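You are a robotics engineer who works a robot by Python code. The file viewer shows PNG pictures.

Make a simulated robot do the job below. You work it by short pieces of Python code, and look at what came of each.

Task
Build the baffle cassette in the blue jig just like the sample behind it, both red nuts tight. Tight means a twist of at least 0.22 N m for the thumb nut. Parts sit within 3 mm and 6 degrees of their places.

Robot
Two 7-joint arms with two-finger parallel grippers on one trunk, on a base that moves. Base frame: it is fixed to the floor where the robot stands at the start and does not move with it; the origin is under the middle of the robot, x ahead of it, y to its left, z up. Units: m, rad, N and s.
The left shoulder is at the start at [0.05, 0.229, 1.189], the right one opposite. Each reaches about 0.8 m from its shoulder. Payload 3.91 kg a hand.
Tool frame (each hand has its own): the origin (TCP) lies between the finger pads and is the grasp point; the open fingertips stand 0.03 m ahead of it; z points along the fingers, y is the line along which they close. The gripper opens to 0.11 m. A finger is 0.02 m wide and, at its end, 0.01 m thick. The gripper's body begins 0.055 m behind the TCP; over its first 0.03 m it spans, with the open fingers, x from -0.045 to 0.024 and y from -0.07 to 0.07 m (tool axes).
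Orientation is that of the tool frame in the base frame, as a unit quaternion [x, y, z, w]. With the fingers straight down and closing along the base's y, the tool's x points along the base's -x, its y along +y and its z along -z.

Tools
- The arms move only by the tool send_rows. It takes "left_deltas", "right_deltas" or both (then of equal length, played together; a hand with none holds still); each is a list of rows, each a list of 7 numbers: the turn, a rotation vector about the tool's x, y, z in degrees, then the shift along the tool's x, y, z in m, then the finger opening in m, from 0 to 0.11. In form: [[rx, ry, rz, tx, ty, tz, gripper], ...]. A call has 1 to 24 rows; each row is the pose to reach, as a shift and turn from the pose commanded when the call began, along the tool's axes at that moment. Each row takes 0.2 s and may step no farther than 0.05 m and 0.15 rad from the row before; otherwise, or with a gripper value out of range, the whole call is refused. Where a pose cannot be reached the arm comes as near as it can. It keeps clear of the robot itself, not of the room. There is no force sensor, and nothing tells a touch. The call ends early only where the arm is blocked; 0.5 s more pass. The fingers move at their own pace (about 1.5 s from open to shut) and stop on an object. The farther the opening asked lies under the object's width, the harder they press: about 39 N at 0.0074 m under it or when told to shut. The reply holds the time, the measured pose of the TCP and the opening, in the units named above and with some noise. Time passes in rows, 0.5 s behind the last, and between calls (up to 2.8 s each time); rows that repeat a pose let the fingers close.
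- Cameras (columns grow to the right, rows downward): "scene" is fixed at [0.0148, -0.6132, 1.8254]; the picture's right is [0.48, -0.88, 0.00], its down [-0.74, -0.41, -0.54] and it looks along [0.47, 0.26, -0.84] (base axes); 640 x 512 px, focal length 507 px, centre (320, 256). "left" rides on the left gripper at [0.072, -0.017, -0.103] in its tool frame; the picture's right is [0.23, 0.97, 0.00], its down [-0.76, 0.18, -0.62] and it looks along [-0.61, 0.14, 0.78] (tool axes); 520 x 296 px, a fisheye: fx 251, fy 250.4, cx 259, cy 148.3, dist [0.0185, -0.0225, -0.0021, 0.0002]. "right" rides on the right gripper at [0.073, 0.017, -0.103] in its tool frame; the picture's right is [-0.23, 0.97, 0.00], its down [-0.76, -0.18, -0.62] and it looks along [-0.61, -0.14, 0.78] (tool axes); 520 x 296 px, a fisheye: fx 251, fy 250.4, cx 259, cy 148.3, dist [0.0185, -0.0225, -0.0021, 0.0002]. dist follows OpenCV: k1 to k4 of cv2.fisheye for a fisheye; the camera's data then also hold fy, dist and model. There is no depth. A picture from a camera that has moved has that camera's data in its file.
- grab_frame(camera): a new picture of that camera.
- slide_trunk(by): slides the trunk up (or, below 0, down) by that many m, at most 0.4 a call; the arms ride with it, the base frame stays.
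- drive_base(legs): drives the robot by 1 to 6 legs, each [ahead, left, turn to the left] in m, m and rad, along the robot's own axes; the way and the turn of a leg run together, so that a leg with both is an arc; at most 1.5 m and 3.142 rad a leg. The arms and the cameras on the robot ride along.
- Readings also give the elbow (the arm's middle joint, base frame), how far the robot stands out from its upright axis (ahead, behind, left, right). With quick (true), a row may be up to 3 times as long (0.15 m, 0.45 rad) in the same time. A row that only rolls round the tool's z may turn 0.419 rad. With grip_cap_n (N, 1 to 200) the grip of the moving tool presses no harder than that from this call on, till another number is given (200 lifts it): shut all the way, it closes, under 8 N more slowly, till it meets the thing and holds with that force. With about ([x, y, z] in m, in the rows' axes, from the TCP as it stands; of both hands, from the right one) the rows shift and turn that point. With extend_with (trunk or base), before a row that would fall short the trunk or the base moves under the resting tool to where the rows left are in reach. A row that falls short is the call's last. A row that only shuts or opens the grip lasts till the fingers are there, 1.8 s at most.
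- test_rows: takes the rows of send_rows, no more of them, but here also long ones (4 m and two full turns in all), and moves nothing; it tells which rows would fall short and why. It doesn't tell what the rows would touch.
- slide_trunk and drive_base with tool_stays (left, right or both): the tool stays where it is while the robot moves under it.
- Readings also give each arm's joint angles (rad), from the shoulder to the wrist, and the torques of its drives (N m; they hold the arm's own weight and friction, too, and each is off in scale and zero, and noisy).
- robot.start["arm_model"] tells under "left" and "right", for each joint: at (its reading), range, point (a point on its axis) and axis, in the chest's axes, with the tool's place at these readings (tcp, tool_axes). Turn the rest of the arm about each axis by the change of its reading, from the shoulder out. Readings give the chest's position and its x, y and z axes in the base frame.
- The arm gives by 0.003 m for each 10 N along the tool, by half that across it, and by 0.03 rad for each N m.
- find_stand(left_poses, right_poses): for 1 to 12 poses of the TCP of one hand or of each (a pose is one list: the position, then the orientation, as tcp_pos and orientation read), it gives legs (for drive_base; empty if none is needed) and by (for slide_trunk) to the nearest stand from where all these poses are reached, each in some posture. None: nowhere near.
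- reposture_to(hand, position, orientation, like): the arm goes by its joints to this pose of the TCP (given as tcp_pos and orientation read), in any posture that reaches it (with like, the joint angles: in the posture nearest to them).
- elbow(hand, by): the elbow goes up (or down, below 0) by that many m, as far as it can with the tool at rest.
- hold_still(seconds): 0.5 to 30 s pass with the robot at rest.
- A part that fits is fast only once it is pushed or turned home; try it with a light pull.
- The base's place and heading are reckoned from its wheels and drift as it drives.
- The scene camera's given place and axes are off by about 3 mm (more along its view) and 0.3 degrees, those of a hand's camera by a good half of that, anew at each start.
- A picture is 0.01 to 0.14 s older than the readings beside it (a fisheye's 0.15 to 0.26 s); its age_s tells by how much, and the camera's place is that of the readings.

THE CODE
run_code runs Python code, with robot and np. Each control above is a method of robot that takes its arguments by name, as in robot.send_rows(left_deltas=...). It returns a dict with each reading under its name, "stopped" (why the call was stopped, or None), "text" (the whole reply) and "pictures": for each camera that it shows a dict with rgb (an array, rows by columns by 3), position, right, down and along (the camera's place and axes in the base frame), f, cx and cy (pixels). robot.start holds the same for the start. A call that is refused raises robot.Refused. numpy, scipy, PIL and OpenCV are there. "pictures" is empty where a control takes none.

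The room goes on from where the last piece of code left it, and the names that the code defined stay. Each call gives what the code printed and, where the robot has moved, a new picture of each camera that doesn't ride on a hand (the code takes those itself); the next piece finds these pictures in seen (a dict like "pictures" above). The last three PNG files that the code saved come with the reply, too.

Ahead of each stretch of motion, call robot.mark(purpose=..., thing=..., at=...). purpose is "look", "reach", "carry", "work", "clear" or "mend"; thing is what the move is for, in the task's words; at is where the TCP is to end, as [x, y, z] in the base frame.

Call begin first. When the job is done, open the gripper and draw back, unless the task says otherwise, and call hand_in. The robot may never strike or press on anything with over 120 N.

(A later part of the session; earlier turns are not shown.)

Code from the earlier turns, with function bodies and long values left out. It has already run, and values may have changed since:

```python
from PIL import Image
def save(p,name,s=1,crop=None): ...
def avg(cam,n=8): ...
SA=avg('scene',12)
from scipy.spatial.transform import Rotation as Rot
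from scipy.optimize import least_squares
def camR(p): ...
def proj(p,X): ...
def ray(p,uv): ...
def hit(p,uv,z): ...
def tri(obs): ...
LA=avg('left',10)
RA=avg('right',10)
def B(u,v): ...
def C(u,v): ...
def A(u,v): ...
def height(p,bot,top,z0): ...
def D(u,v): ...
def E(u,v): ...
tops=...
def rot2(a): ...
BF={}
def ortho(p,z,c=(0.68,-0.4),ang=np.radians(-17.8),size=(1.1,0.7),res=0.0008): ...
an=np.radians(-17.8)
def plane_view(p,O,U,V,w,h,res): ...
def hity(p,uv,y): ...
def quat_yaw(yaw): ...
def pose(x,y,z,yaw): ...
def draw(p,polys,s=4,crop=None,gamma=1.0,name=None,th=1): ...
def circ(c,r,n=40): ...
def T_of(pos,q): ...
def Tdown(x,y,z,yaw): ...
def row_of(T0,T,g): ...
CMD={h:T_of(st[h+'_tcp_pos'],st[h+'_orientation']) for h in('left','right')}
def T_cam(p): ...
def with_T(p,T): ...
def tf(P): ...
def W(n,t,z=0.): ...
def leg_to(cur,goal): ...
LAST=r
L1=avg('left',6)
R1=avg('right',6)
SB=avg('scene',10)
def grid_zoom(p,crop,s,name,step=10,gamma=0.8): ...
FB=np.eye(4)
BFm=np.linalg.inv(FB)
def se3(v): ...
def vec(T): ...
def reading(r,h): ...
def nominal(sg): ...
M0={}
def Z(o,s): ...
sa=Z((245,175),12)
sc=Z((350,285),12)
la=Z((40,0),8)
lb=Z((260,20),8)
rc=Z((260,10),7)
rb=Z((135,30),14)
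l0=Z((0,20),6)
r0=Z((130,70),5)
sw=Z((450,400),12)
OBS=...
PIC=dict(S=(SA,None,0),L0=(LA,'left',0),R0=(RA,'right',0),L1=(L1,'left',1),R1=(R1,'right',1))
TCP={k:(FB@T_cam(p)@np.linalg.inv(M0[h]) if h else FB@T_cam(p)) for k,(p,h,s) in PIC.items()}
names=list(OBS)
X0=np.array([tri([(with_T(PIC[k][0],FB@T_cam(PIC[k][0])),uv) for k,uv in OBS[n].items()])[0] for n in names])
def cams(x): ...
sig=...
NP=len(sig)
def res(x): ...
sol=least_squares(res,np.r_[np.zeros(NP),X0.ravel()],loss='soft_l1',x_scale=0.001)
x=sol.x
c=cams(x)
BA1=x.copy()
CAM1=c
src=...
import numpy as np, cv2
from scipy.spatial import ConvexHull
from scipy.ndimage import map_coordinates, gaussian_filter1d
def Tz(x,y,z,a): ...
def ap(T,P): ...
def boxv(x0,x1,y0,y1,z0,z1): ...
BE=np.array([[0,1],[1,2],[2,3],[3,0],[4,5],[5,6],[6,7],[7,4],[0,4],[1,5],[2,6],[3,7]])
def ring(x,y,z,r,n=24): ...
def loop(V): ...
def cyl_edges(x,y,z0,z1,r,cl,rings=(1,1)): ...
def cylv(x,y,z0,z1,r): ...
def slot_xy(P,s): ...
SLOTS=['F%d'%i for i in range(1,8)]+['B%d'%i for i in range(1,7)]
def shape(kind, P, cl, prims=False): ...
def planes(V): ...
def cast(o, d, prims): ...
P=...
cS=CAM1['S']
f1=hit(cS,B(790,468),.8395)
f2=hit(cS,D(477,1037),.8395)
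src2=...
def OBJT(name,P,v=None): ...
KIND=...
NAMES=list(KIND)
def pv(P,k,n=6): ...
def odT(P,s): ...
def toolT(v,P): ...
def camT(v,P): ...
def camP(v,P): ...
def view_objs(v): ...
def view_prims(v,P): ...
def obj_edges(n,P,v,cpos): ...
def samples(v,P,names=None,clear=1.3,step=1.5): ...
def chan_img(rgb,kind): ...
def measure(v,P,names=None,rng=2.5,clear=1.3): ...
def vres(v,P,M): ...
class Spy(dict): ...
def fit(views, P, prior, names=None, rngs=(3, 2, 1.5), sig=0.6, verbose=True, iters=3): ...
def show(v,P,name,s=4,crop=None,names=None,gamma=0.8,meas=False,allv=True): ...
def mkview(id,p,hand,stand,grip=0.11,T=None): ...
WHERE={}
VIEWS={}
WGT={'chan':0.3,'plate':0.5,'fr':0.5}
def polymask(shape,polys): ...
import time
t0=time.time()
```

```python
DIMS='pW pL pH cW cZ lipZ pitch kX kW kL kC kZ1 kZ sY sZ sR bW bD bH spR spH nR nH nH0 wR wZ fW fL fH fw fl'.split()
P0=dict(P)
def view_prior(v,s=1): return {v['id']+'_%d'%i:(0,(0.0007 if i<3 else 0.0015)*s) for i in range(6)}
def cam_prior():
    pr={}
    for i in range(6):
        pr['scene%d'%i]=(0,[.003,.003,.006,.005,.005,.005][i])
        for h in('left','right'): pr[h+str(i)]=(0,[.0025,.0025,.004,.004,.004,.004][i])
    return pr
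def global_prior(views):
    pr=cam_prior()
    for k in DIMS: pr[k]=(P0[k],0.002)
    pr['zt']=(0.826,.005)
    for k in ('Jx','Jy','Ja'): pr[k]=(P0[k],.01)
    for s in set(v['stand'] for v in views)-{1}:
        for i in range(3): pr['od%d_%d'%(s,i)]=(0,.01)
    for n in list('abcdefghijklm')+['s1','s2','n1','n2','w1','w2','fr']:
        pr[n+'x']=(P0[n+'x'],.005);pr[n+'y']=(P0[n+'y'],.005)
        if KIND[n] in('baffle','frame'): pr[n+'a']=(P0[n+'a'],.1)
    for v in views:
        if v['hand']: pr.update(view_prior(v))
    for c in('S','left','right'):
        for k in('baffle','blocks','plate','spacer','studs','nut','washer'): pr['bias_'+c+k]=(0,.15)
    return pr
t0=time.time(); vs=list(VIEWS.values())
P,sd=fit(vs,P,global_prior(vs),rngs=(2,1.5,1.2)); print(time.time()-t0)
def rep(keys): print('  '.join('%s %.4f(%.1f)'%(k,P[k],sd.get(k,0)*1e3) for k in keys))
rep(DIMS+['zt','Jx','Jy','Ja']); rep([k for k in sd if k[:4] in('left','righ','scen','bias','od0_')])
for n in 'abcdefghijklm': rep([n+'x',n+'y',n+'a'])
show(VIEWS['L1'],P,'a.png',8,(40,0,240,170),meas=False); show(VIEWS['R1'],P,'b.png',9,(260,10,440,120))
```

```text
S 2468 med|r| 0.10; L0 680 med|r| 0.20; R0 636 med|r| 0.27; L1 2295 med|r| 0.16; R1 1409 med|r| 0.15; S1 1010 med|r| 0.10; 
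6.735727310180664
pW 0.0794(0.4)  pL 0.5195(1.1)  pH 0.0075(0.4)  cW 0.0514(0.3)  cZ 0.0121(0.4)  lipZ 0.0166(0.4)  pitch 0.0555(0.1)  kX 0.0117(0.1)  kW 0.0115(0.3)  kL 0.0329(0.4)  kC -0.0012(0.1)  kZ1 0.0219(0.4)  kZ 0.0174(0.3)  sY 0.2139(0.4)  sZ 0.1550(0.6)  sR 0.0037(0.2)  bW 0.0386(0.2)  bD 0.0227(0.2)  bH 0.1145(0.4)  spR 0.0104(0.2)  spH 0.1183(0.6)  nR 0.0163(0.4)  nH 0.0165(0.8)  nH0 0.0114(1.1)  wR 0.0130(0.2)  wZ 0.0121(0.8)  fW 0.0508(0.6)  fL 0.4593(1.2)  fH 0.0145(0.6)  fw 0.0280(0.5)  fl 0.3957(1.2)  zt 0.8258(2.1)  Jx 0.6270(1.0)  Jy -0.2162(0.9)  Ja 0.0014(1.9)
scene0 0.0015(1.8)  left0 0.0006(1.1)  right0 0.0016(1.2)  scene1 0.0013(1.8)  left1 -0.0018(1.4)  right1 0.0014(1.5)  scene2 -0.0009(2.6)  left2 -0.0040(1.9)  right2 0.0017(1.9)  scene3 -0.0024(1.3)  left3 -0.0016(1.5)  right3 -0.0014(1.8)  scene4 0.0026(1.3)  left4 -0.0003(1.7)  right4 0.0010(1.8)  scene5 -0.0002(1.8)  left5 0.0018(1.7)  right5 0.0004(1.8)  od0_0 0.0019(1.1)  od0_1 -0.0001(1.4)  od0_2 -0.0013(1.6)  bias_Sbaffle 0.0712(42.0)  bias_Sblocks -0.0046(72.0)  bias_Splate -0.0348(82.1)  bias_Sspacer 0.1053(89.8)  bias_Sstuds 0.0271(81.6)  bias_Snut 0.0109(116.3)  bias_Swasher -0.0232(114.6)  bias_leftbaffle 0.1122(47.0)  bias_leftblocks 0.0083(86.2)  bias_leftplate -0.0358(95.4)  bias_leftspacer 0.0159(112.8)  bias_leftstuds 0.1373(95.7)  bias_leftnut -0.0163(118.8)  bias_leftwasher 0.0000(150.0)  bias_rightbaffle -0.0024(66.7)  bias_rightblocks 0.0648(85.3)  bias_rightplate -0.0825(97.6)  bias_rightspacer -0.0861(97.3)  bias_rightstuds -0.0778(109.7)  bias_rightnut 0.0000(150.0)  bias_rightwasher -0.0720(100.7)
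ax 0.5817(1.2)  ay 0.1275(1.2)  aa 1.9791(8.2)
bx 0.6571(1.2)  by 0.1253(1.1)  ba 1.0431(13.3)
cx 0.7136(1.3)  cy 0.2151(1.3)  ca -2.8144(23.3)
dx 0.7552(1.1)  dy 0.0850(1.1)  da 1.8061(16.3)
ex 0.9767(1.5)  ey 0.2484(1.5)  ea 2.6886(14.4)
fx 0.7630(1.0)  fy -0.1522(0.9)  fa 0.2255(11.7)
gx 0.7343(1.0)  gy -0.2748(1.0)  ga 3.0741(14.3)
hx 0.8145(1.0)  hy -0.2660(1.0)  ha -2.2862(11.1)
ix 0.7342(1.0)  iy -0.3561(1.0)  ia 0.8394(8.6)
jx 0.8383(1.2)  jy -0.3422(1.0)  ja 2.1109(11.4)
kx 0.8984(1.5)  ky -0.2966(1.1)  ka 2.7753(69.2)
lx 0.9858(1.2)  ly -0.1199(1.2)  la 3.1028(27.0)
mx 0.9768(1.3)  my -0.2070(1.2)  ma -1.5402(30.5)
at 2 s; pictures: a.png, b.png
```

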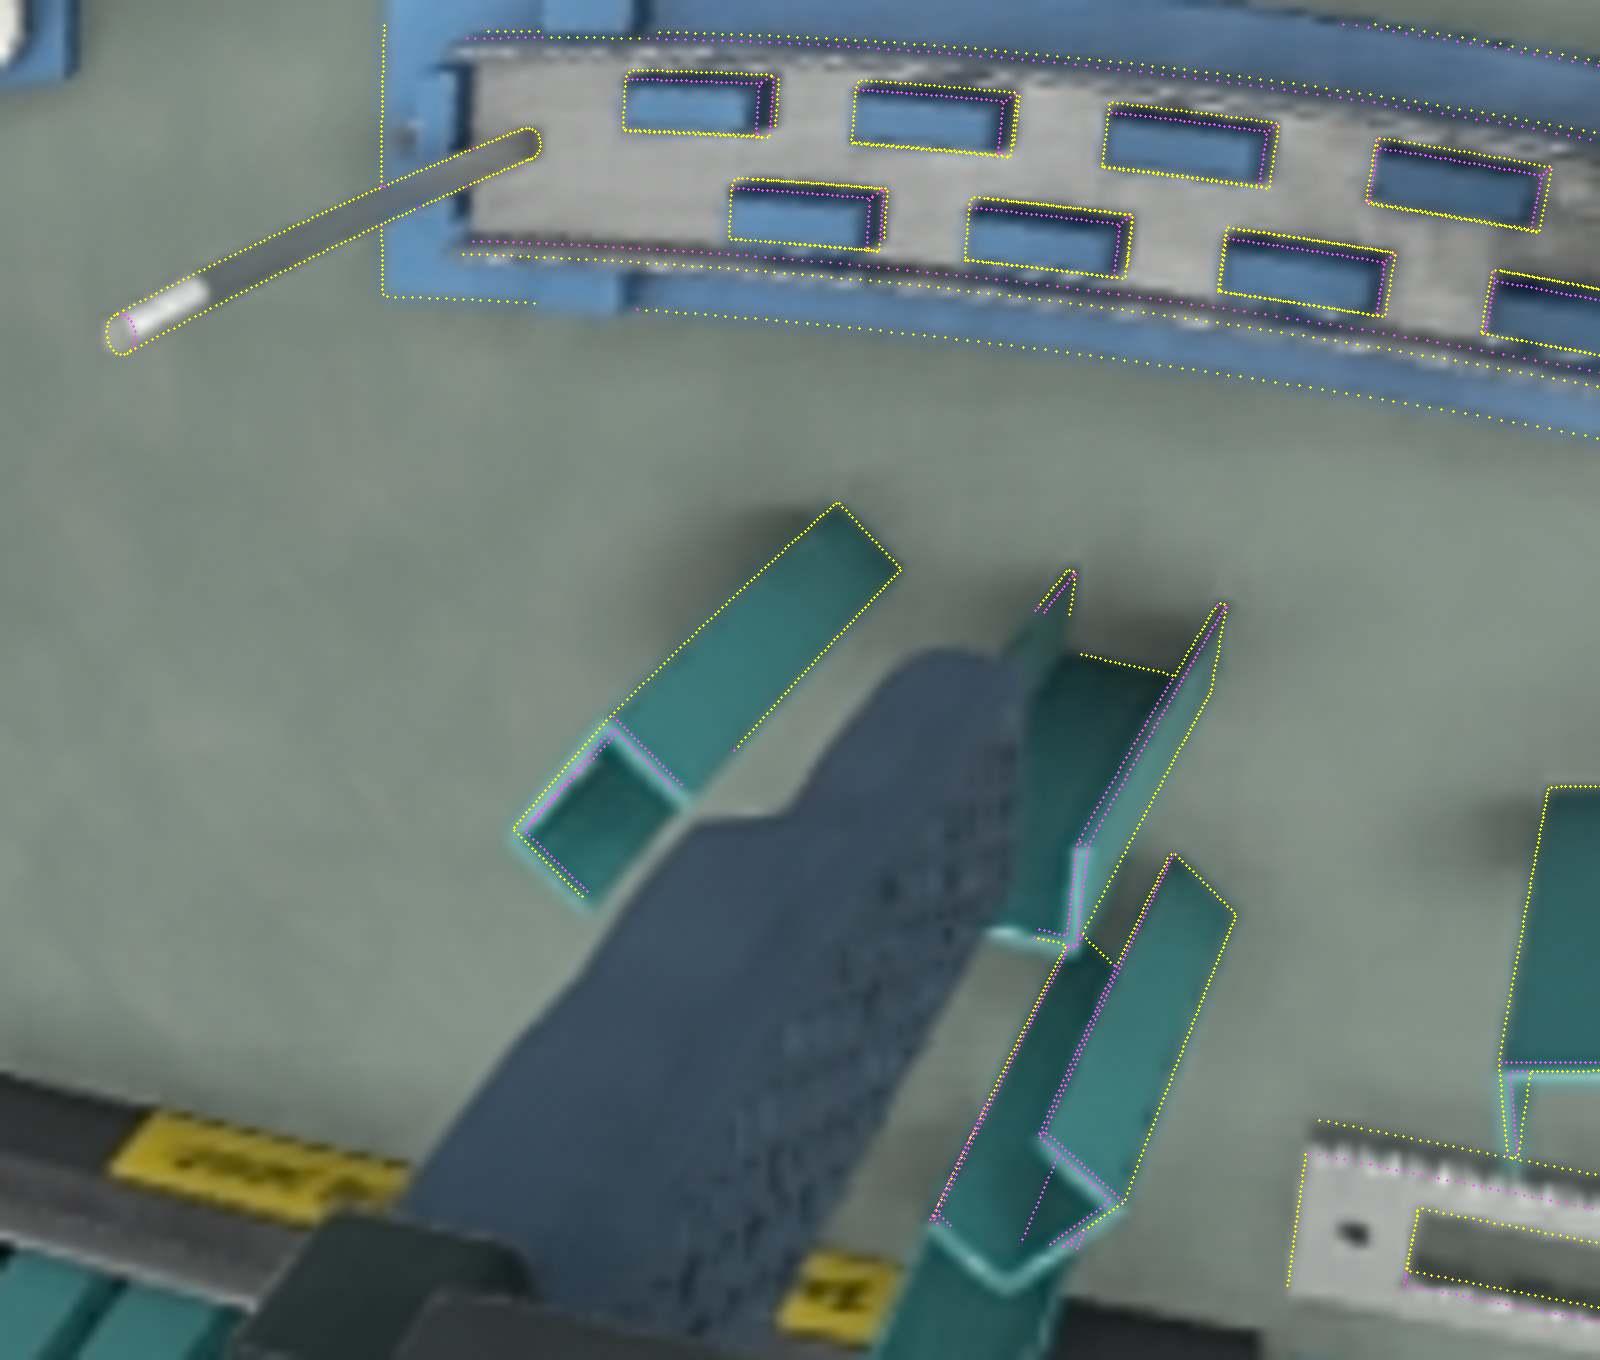

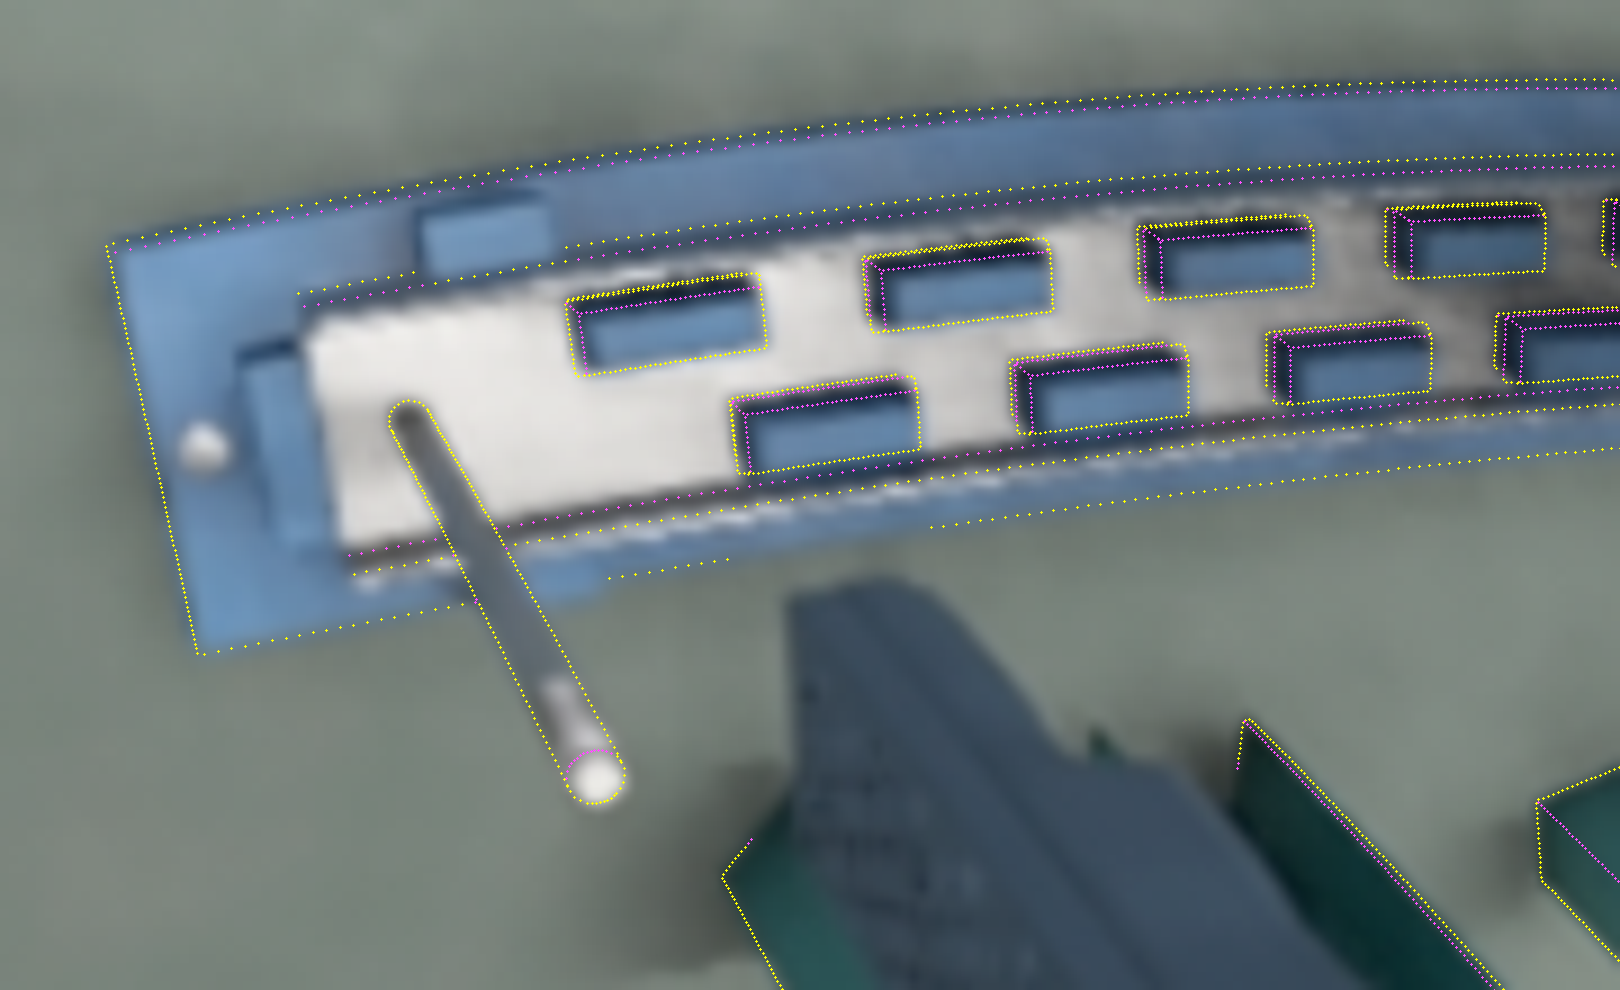

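```python
src=src.replace("return np.concatenate([loop(lo),loop(hi),np.stack([lo,hi],1)])",
"q=np.array([[d,w-t/2,h],[-d+t/2,w-t/2,h],[-d+t/2,-w+t/2,h],[d,-w+t/2,h]]);q0=q[:-1]+(q[1:]-q[:-1])*.12;q1=q[1:]-(q[1:]-q[:-1])*.12\n        return np.concatenate([loop(lo),loop(hi),np.stack([lo,hi],1),np.stack([q0,q1],1)])")
src2=src2.replace("good&=~((ob>=0)&(ob<13))","good&=~((ob>=0)&(ob<13));good&=~((ei>=8)&(ei<16));good=np.where(ei>=24,(oi!=99).all(0),good)")
src2=src2.replace("        else: G=np.linalg.norm(gr,axis=-1)/1.7","            rd=-gaussian_filter1d(pf[...,1]-.5*pf[...,0],3.5,axis=1,order=2,mode='nearest')*16*1.5; G=np.where((s['ei'][m]>=24)[:,None],np.maximum(rd,0),G)\n        else: G=np.linalg.norm(gr,axis=-1)/1.7")
src2=src2.replace("+P.get('bias_'+(v['hand'] or 'S')+KIND[n],0))","+P.get('bias_'+(v['hand'] or 'S')+KIND[n],0)*(m['ei']<24 if KIND[n]=='baffle' else 1))")
src2=src2.replace("offs=np.arange(-rng-1,rng+1.01,.25)","offs=np.arange(-int(rng)-4,int(rng)+4.01,.25)")
exec(src);exec(src2)
P.update(kC=0.0015,kZ1=0.020,kZ=0.023,cZ=0.010,lipZ=0.019,pH=0.006,bH=0.116); P0.update({k:P[k] for k in('kC','kZ1','kZ','cZ','lipZ','pH','bH','sR','wR')})
WGT['chan']=0.02
def gp(vs):
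    pr=global_prior(vs); pr['kC']=(0.0015,0.0001); pr['kZ1']=(0.020,0.0005); pr['lipZ']=(0.019,0.0002);pr['cW']=(0.05,0.0002); return pr
P,sd=fit(vs,P,gp(vs),rngs=(2,1.5,1.2))
rep(DIMS+['zt','Jx','Jy','Ja']); rep([k for k in sd if k[:4] in('left','righ','scen','od0_')])
for n in 'abcdefghijklm': rep([n+'x',n+'y',n+'a'])
show(VIEWS['L1'],P,'a.png',8,(40,0,240,170),meas=False)
src3=r'''
def TD(n,t,z,yaw): return Tz(n,t,z,yaw)@np.diag([-1.,1,-1,1])
def yaw_of(T): return np.arctan2(-T[1,0],-T[0,0])
def wrap(a): return (a+np.pi)%(2*np.pi)-np.pi
def pose6(h):
    T=CMD[h]; y=YAW[h]+wrap(yaw_of(T)-YAW[h]); R=Rot.from_matrix(T[:3,:3]@TD(0,0,0,y)[:3,:3].T).as_rotvec()
    return np.r_[T[:3,3],y,R[:2]]
def T6(q):
    T=TD(*q[:4]); T[:3,:3]=Rot.from_rotvec([q[4],q[5],0]).as_matrix()@T[:3,:3]; return T
def plan(h,wps,v=0.04,w=0.3,blend=0.03,nrows=None,vend=0.35,vstart=0.45):
    # wps: (n,t,z,yaw,grip[,tiltx,tilty]); corners are rounded, ends are eased
    Q=[np.r_[pose6(h),GRIP[h]]]
    for p in wps:
        p=list(p); tl=p[5:7] if len(p)>5 else [0,0]; Q.append(np.r_[p[:4],tl,p[4]])
    Q=np.array(Q)
    def L(a,b): d=b-a; return max(np.linalg.norm(d[:3])/v,abs(d[3])/w,np.linalg.norm(d[4:6])/0.05,abs(d[6])/0.03,1e-6)
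    pts=[Q[0]]
    for i in range(1,len(Q)-1):
        a,b,c=Q[i-1],Q[i],Q[i+1]
        fa=min(.5,blend/max(np.linalg.norm((b-a)[:3]),1e-6));fc=min(.5,blend/max(np.linalg.norm((c-b)[:3]),1e-6))
        p0=b+(a-b)*fa;p2=b+(c-b)*fc
        pts+=[(1-u)**2*p0+2*u*(1-u)*b+u*u*p2 for u in np.linspace(0,1,9)]
    pts=np.array(pts+[Q[-1]]);s=np.r_[0,np.cumsum([L(a,b) for a,b in zip(pts[:-1],pts[1:])])]
    def prof(N):
        wt=np.ones(N)
        if N>=2: wt[-1]=vend; wt[0]=min(wt[0],vstart+.2*(N<4))
        if N>=4: wt[-2]=(1+vend)/2+.05
        return wt
    N=1
    while prof(N).sum()<s[-1]-1e-6:N+=1
    if nrows: N=max(N,nrows)
    u=np.cumsum(prof(N));u=u/u[-1]*s[-1]
    return np.stack([np.interp(u,s,pts[:,k]) for k in range(7)],1)
def hand_boxes(g):
    g=g/2;B=[]
    for s in(1,-1): B+=[('finger',(-.01,.01,*sorted([s*g,s*(g+.0105)]),-.055,.03)),('finger',(-.01,.01,*sorted([s*g,s*(g+.0155)]),-.055,.003))]
    return B+[('body',(-.045,.024,-.075,.075,-.13,-.055)),('cam',(.052,.098,-.04,.04,-.14,-.083))]
def world_points(skip=()):
    v=dict(where=WHERE,hand=None);out={}
    for n in NAMES:
        if n in skip or (WHERE.get(n) and WHERE[n][0]=='hand'):continue
        T=OBJT(n,P,v);pts=[]
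        for V in shape(KIND[n],P,None,True):
            Ee=V[BE] if len(V)==8 else (np.r_[V[BE],loop(V[8:])] if len(V)==12 else np.r_[loop(V[24:]),np.stack([V[:24:3],V[24::3]],1)])
            for a,b in Ee: pts.append(np.linspace(a,b,max(2,int(np.linalg.norm(b-a)/.004))))
        out[n]=ap(T,np.concatenate(pts))
    z=P['zt']
    out['sample']=np.concatenate([np.linspace(a,b,max(2,int(np.linalg.norm(b-a)/.004))) for V in(boxv(.965,1.02,-.705,-.243,z,z+.16),boxv(.975,1.009,-.277,-.243,z,z+.188),boxv(.975,1.009,-.705,-.67,z,z+.188),boxv(.945,1.04,-.73,-.228,z,z+.03)) for a,b in V[BE]])
    return out
def clearance(h,Qs,skip=(),top=4):
    WP=world_points(skip);Q0=np.r_[pose6(h),GRIP[h]];Qs=np.r_[[Q0],Qs]
    Qs=np.concatenate([np.linspace(a,b,4)[1:] for a,b in zip(Qs[:-1],Qs[1:])]);best={}
    held=[(n,w) for n,w in WHERE.items() if w and w[0]=='hand' and w[1]==h]
    for i,q in enumerate(Qs):
        T=T6(q);items=[(nm,T,b) for nm,b in hand_boxes(max(q[6],HELDW[h]))]
        for n,w in held:
            To=T@se3(pv(P,w[2]))@w[3]
            for V in shape(KIND[n],P,None,True): lo,hi=V.min(0),V.max(0);items.append(('held',To,(lo[0],hi[0],lo[1],hi[1],lo[2],hi[2])))
        for n,X in WP.items():
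            if np.linalg.norm(X[::20,:2]-q[:2],axis=1).min()>(.3 if held and held[0][0]=='fr' else .16):continue
            for nm,Tb,b in items:
                Y=(X-Tb[:3,3])@Tb[:3,:3];d=np.linalg.norm(np.maximum(np.maximum(np.array(b[::2])-Y,Y-np.array(b[1::2])),0),axis=1).min()
                if d<best.get((nm,n),(9,))[0]:best[(nm,n)]=(d,i//3)
    return [(k[0],k[1],round(v[0]*1e3,1),v[1]) for k,v in sorted(best.items(),key=lambda kv:kv[1][0])[:top]]
def rows_for(h,Qs): return [row_of(CMD[h],T6(q),float(np.clip(q[6],0,.11))) for q in Qs]
def test(**plans):
    for h,Qs in plans.items():
        Qs=Qs if len(Qs)<=24 else Qs[np.linspace(0,len(Qs)-1,24).astype(int)]
        print(h,len(plans[h]),'rows:',robot.test_rows(**{h+'_deltas':rows_for(h,Qs)})['text'],clearance(h,plans[h]))
def run(plans,cap=None,quiet=False):
    global LAST
    N=max(len(q) for q in plans.values());plans={h:np.r_[q,np.repeat(q[-1:],N-len(q),0)] for h,q in plans.items()}
    for a in range(0,N,24):
        kw={h+'_deltas':rows_for(h,q[a:a+24]) for h,q in plans.items()}
        if cap: kw['grip_cap_n']=cap
        r=robot.send_rows(**kw);LAST=r;LOG.append(r)
        for h,q in plans.items(): e=q[a:a+24][-1];CMD[h]=T6(e);YAW[h]=e[3];GRIP[h]=e[6]
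        if r['stopped'] or 'short' in r['text']: print('!!!',r['text']); raise RuntimeError('stopped')
    if not quiet:
        for h in plans: status(h)
    return r
def status(h):
    r=LAST;e=np.linalg.inv(CMD[h])@reading(r,h);d=reading(r,h)[:3,3]-CMD[h][:3,3]
    print(h,'t=%.1f'%r['time'],'cmd',pose6(h),'err mm',np.round(d*1e3,1),'mrad(F)',np.round(CMD[h][:3,:3]@vec(e)[3:]*1e3,0),'grip',r[h+'_gripper_width'],'q',r[h+'_joint angles'],'tau',r[h+'_joint torques'],'elb',np.round(FB[:3,:3]@r[h+'_elbow'],3),'chest z',r['chest position'][2])
def mark(purpose,thing,q): robot.mark(purpose=purpose,thing=thing,at=[float(x) for x in BFm[:3,:3]@np.array(q[:3],float)])
NV=[0]
def look(h,n=3):
    p=avg(h,n);NV[0]+=1
    Ta=FB@T_cam(p)@np.linalg.inv(M0[h]);Tb=reading(LAST,h)
    v=mkview('v%d'%NV[0],p,h,STAND[0],LAST[h+'_gripper_width'],Ta@se3(vec(np.linalg.inv(Ta)@Tb)*[.5,.5,.5,.4,.4,.4]));v['cmd']=CMD[h].copy();return v
'''
exec(src3)
LOG=[];STAND=[1];HELDW={'left':0,'right':0};GRIP={'left':.11,'right':.11};YAW={'left':0.,'right':0.}
Tb=FB@Tz(0.2120,-0.1940,0,-0.3137)
CMD={'left':Tb@TD(0.3505,-0.0373,1.1450,0),'right':Tb@TD(0.3039,-0.3724,1.1220,0)}
status('left');status('right'); print(Tb)
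pl=plan('left',[(P['cx'],P['cy'],1.02,wrap(P['ca']+np.pi),0.064)])
pr_=plan('right',[(P['gx'],P['gy'],1.02,wrap(P['ga']+np.pi),0.064)],nrows=len(pl))
test(left=pl,right=pr_)
```

```text
S 2470 med|r| 0.11; L0 641 med|r| 0.20; R0 645 med|r| 0.23; L1 2235 med|r| 0.17; R1 1341 med|r| 0.17; S1 974 med|r| 0.15; 
pW 0.0793(0.4)  pL 0.5193(1.0)  pH 0.0074(0.5)  cW 0.0500(0.2)  cZ 0.0122(0.3)  lipZ 0.0190(0.2)  pitch 0.0554(0.1)  kX 0.0117(0.1)  kW 0.0116(0.3)  kL 0.0334(0.3)  kC 0.0014(0.1)  kZ1 0.0209(0.3)  kZ 0.0246(0.4)  sY 0.2139(0.4)  sZ 0.1544(0.5)  sR 0.0037(0.2)  bW 0.0388(0.2)  bD 0.0227(0.2)  bH 0.1172(0.3)  spR 0.0104(0.2)  spH 0.1182(0.6)  nR 0.0163(0.4)  nH 0.0164(0.8)  nH0 0.0113(1.1)  wR 0.0129(0.2)  wZ 0.0128(0.8)  fW 0.0499(0.6)  fL 0.4588(1.2)  fH 0.0156(0.7)  fw 0.0292(0.5)  fl 0.3955(1.3)  zt 0.8268(2.1)  Jx 0.6273(1.0)  Jy -0.2162(0.9)  Ja 0.0013(1.9)
scene0 0.0018(1.8)  left0 0.0004(1.1)  right0 0.0016(1.2)  scene1 0.0035(1.8)  left1 -0.0016(1.4)  right1 0.0015(1.5)  scene2 -0.0001(2.6)  left2 -0.0045(1.9)  right2 0.0008(1.9)  scene3 -0.0000(1.3)  left3 -0.0025(1.5)  right3 -0.0029(1.8)  scene4 0.0025(1.3)  left4 -0.0001(1.7)  right4 0.0011(1.7)  scene5 -0.0008(1.8)  left5 0.0019(1.7)  right5 0.0006(1.8)  od0_0 0.0019(1.1)  od0_1 -0.0004(1.4)  od0_2 -0.0010(1.6)
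ax 0.5820(1.2)  ay 0.1274(1.2)  aa 1.9804(8.3)
bx 0.6574(1.2)  by 0.1251(1.1)  ba 1.0360(13.4)
cx 0.7138(1.3)  cy 0.2151(1.3)  ca -2.8234(24.9)
dx 0.7554(1.1)  dy 0.0850(1.1)  da 1.8141(16.6)
ex 0.9773(1.5)  ey 0.2490(1.5)  ea 2.6829(14.2)
fx 0.7633(1.0)  fy -0.1521(0.9)  fa 0.2247(12.0)
gx 0.7345(1.0)  gy -0.2747(0.9)  ga 3.0701(14.7)
hx 0.8147(1.0)  hy -0.2660(1.0)  ha -2.2868(11.5)
ix 0.7344(1.0)  iy -0.3559(1.0)  ia 0.8427(8.3)
jx 0.8386(1.1)  jy -0.3419(1.0)  ja 2.1112(11.5)
kx 0.8983(1.4)  ky -0.2966(1.1)  ka 2.7723(64.6)
lx 0.9863(1.2)  ly -0.1195(1.2)  la 3.1003(29.8)
mx 0.9769(1.2)  my -0.2056(1.2)  ma -1.4629(34.5)
left t=2.4 cmd [ 0.6115 -0.1583  1.145  -0.003   0.      0.    ] err mm [-0.6  0.7 -0.4] mrad(F) [ 0. -2.  0.] grip 0.1101 q [1.941, 0.168, -1.487, 1.726, -1.187, 1.653, -1.552] tau [15.63, 2.73, 6.14, -2.41, 0.01, 0.04, 0.15] elb [0.597 0.14  1.302] chest z 1.1893
right t=2.4 cmd [ 0.5639 -0.4932  1.122  -0.003   0.      0.    ] err mm [-0.5 -0.6 -0.4] mrad(F) [-0.  2. -1.] grip 0.1099 q [0.862, 1.477, -0.367, 2.185, -1.319, 2.009, -2.414] tau [5.97, 4.43, 4.47, -1.0, 0.01, 0.02, -0.01] elb [ 0.351 -0.658  1.181] chest z 1.1893
[[ 1.      0.003   0.      0.2612]
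 [-0.003   1.      0.     -0.1199]
 [ 0.      0.      1.      0.    ]
 [ 0.      0.      0.      1.    ]]
left 12 rows: every row is in reach [('finger', 'c', np.float64(47.7), 11), ('finger', 'b', np.float64(64.7), 9), ('finger', 'd', np.float64(71.2), 9), ('finger', 'studs', np.float64(73.4), 6)]
right 12 rows: every row is in reach [('finger', 'g', np.float64(47.7), 11), ('finger', 'i', np.float64(49.3), 11), ('finger', 'studs', np.float64(56.2), 6), ('finger', 'h', np.float64(67.4), 11)]
at 2 s; pictures: scene, a.png
```

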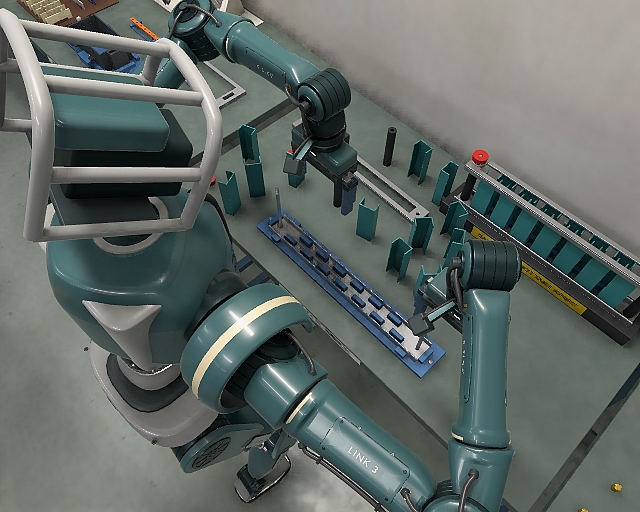

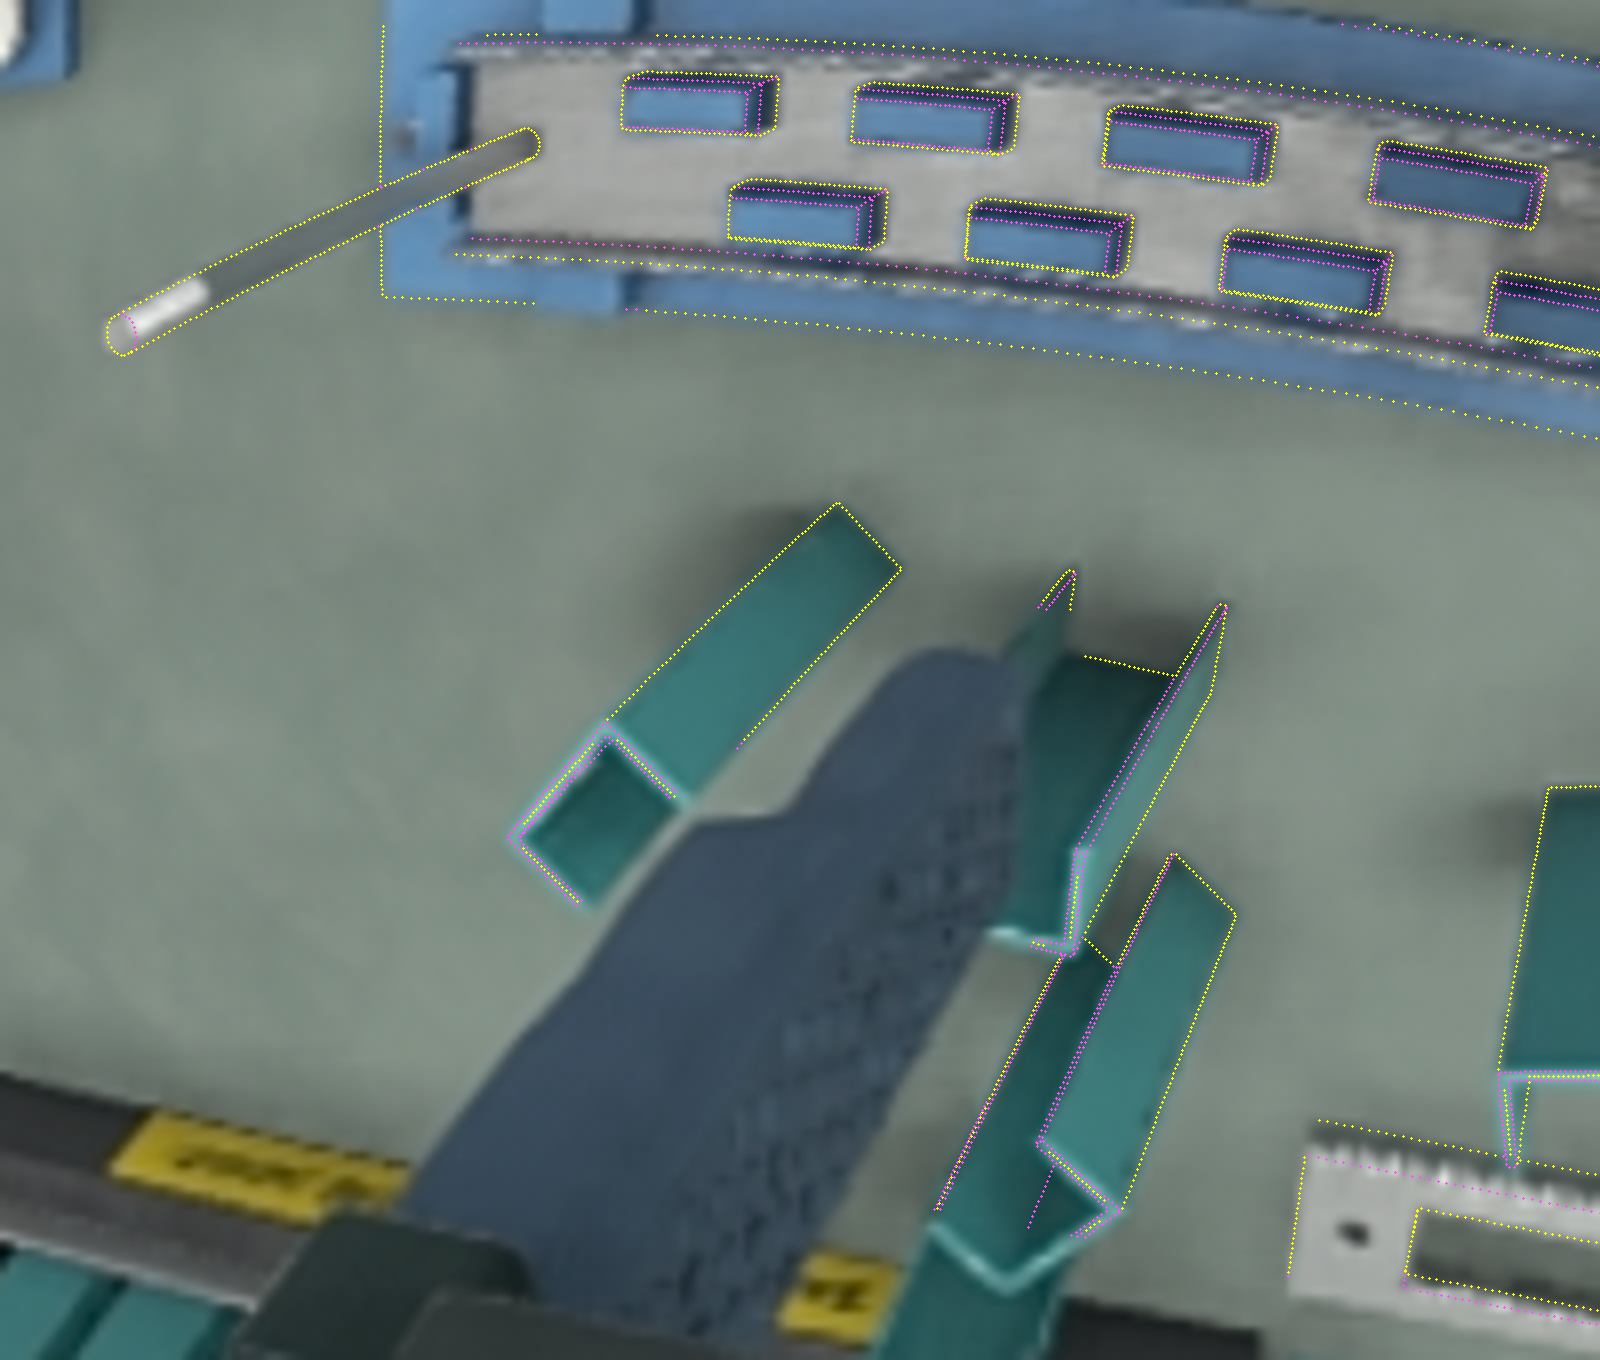

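```python
mark('reach','baffle',pr_[-1])
run(dict(left=pl,right=pr_))
vl=look('left');vr=look('right')
show(vl,P,'a.png',4,(60,0,460,220));show(vr,P,'b.png',4,(60,0,460,220))
```

```text
left t=5.7 cmd [0.7138 0.2151 1.02   0.3182 0.     0.    ] err mm [ 0.1 -0.2 -0. ] mrad(F) [ 1. -2.  0.] grip 0.0635 q [1.693, 1.129, -1.667, 1.777, -1.518, 1.571, -2.176] tau [13.71, 0.55, 6.6, -1.15, -0.04, 0.0, 0.07] elb [0.461 0.379 1.207] chest z 1.1913
right t=5.7 cmd [ 0.7345 -0.2747  1.02   -0.0714  0.      0.    ] err mm [-0.1 -0.9  0.4] mrad(F) [-0.  4. -2.] grip 0.0634 q [1.435, 0.642, -1.33, 1.703, -1.656, 1.745, -2.028] tau [14.09, 0.39, 5.62, 1.17, 0.08, 0.01, 0.01] elb [ 0.567 -0.522  1.159] chest z 1.1913
at 6 s; pictures: scene, a.png, b.png
```

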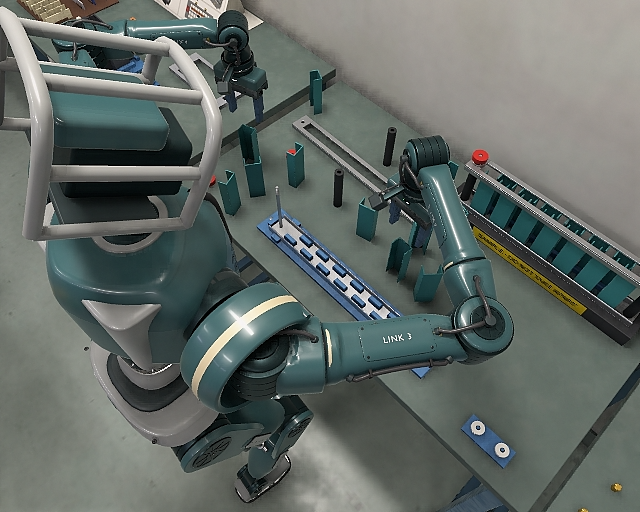

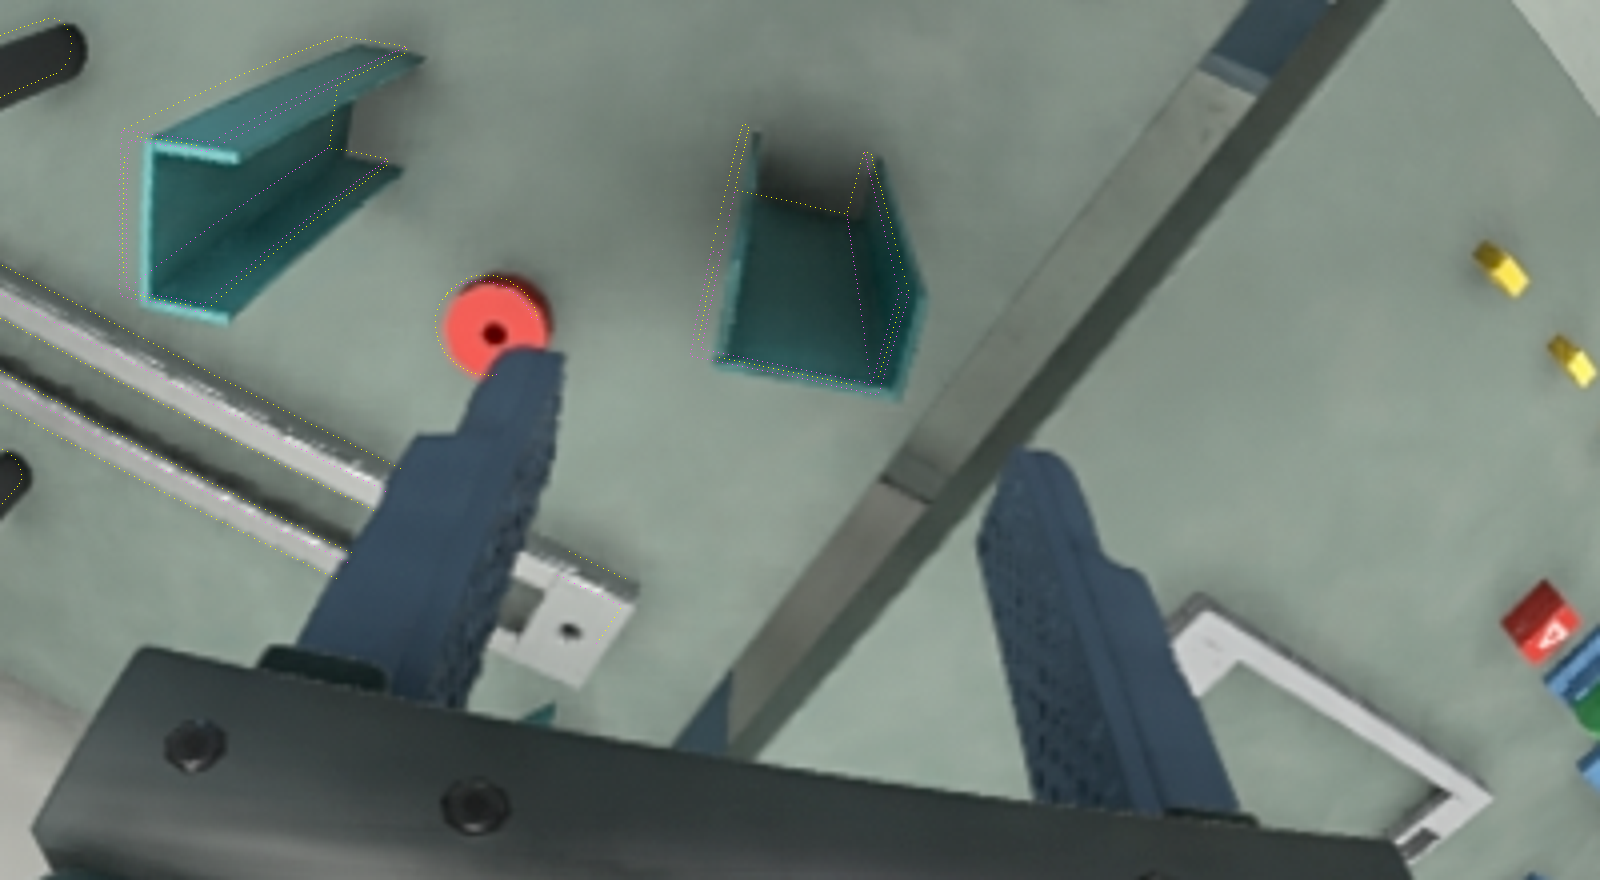

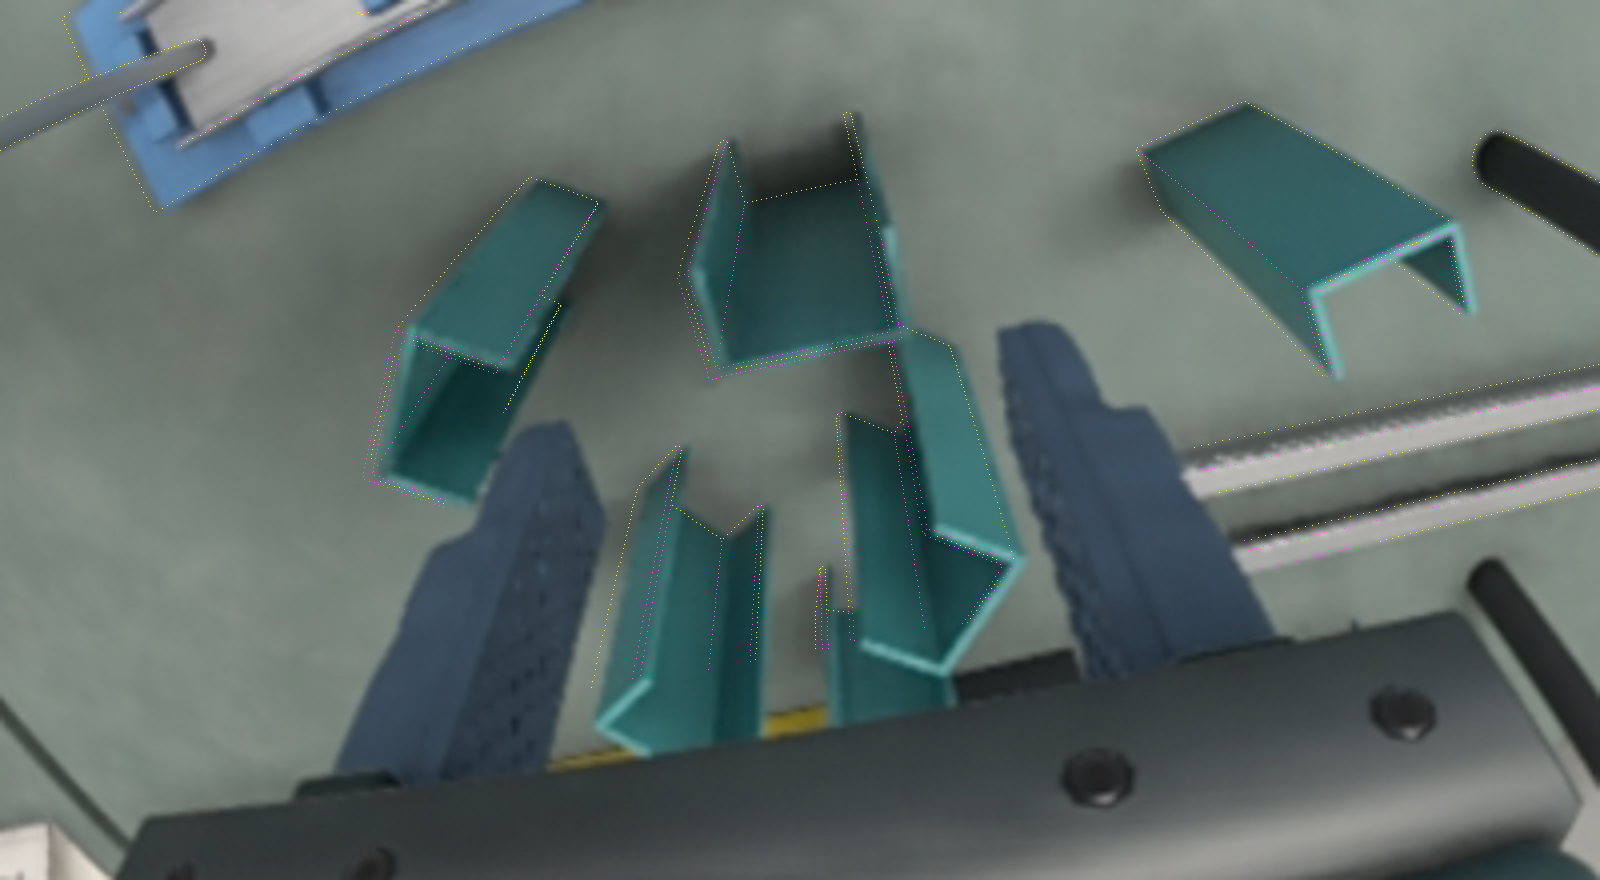

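```python
def locate(v,names=None,rngs=(6,4,2.5,1.5),s=5):
    global P
    P,_=fit([v],P,view_prior(v,s),names,rngs,verbose=False); print(v['id'],'pose offset',np.round(pv(P,v['id']+'_')*1e3,1))
locate(vl);locate(vr)
vs=list(VIEWS.values())
P,sd=fit(vs,P,gp(vs),rngs=(2,1.5,1.2))
rep(DIMS+['zt','Jx','Jy','Ja']); rep([k for k in sd if k[:4] in('left','righ','scen','od0_')])
for n in 'cg': rep([n+'x',n+'y',n+'a'])
for v in vs: print(v['id'],np.round(pv(P,v['id']+'_')*1e3,1))
for h in M0: print(h,(M0[h]@se3(pv(P,h)))[:3,3])
show(vl,P,'a.png',6,(80,0,340,200));show(vr,P,'b.png',6,(140,0,400,200))
```

```text
v1 pose offset [ 3.1 -4.9 -2.3 -0.2 -0.4 -1.5]
v2 pose offset [ 0.5 -2.7 -1.4 -0.6  4.5  1.1]
S 2449 med|r| 0.10; L0 645 med|r| 0.23; R0 671 med|r| 0.28; L1 2336 med|r| 0.17; R1 1334 med|r| 0.17; S1 962 med|r| 0.12; v1 919 med|r| 0.09; v2 1430 med|r| 0.10; 
pW 0.0798(0.4)  pL 0.5222(0.8)  pH 0.0077(0.4)  cW 0.0500(0.2)  cZ 0.0128(0.3)  lipZ 0.0190(0.2)  pitch 0.0557(0.1)  kX 0.0118(0.0)  kW 0.0118(0.3)  kL 0.0335(0.3)  kC 0.0014(0.1)  kZ1 0.0209(0.3)  kZ 0.0252(0.3)  sY 0.2151(0.3)  sZ 0.1560(0.4)  sR 0.0038(0.1)  bW 0.0391(0.1)  bD 0.0230(0.1)  bH 0.1182(0.2)  spR 0.0107(0.1)  spH 0.1191(0.4)  nR 0.0165(0.3)  nH 0.0164(0.7)  nH0 0.0130(0.9)  wR 0.0130(0.2)  wZ 0.0140(0.6)  fW 0.0484(0.4)  fL 0.4599(0.9)  fH 0.0178(0.3)  fw 0.0306(0.2)  fl 0.3964(1.2)  zt 0.8239(2.0)  Jx 0.6261(0.9)  Jy -0.2158(0.9)  Ja 0.0025(1.5)
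scene0 0.0040(1.5)  left0 0.0005(1.0)  right0 -0.0002(1.0)  scene1 0.0036(1.6)  left1 -0.0029(1.3)  right1 0.0015(1.3)  scene2 -0.0054(2.2)  left2 -0.0061(1.8)  right2 -0.0000(1.8)  scene3 -0.0018(1.0)  left3 -0.0016(1.1)  right3 0.0003(1.2)  scene4 0.0016(1.2)  left4 0.0002(1.3)  right4 0.0006(1.3)  scene5 -0.0005(1.6)  left5 0.0014(1.4)  right5 -0.0001(1.4)  od0_0 0.0003(0.9)  od0_1 0.0015(1.2)  od0_2 -0.0002(1.4)
cx 0.7123(1.1)  cy 0.2176(1.0)  ca -2.7933(7.7)
gx 0.7337(1.0)  gy -0.2746(0.9)  ga 3.0578(9.7)
S [0. 0. 0. 0. 0. 0.]
L0 [-0.1  0.5  0.4 -1.1 -0.6 -0.1]
R0 [ 0.  -0.3  0.2 -0.2 -0.2  0.4]
L1 [-0.2  0.6  0.1  0.1  0.  -0.2]
R1 [-0.1  0.9 -0.2  0.5 -1.2 -0.8]
S1 [0. 0. 0. 0. 0. 0.]
v1 [ 0.6 -1.2 -0.5  0.9  0.3  0.5]
v2 [ 0.  -0.7 -0.1 -0.4  1.5  0.3]
left [ 0.0778 -0.0181 -0.1065]
right [ 0.0719  0.0174 -0.1037]
at 6 s; pictures: a.png, b.png
```

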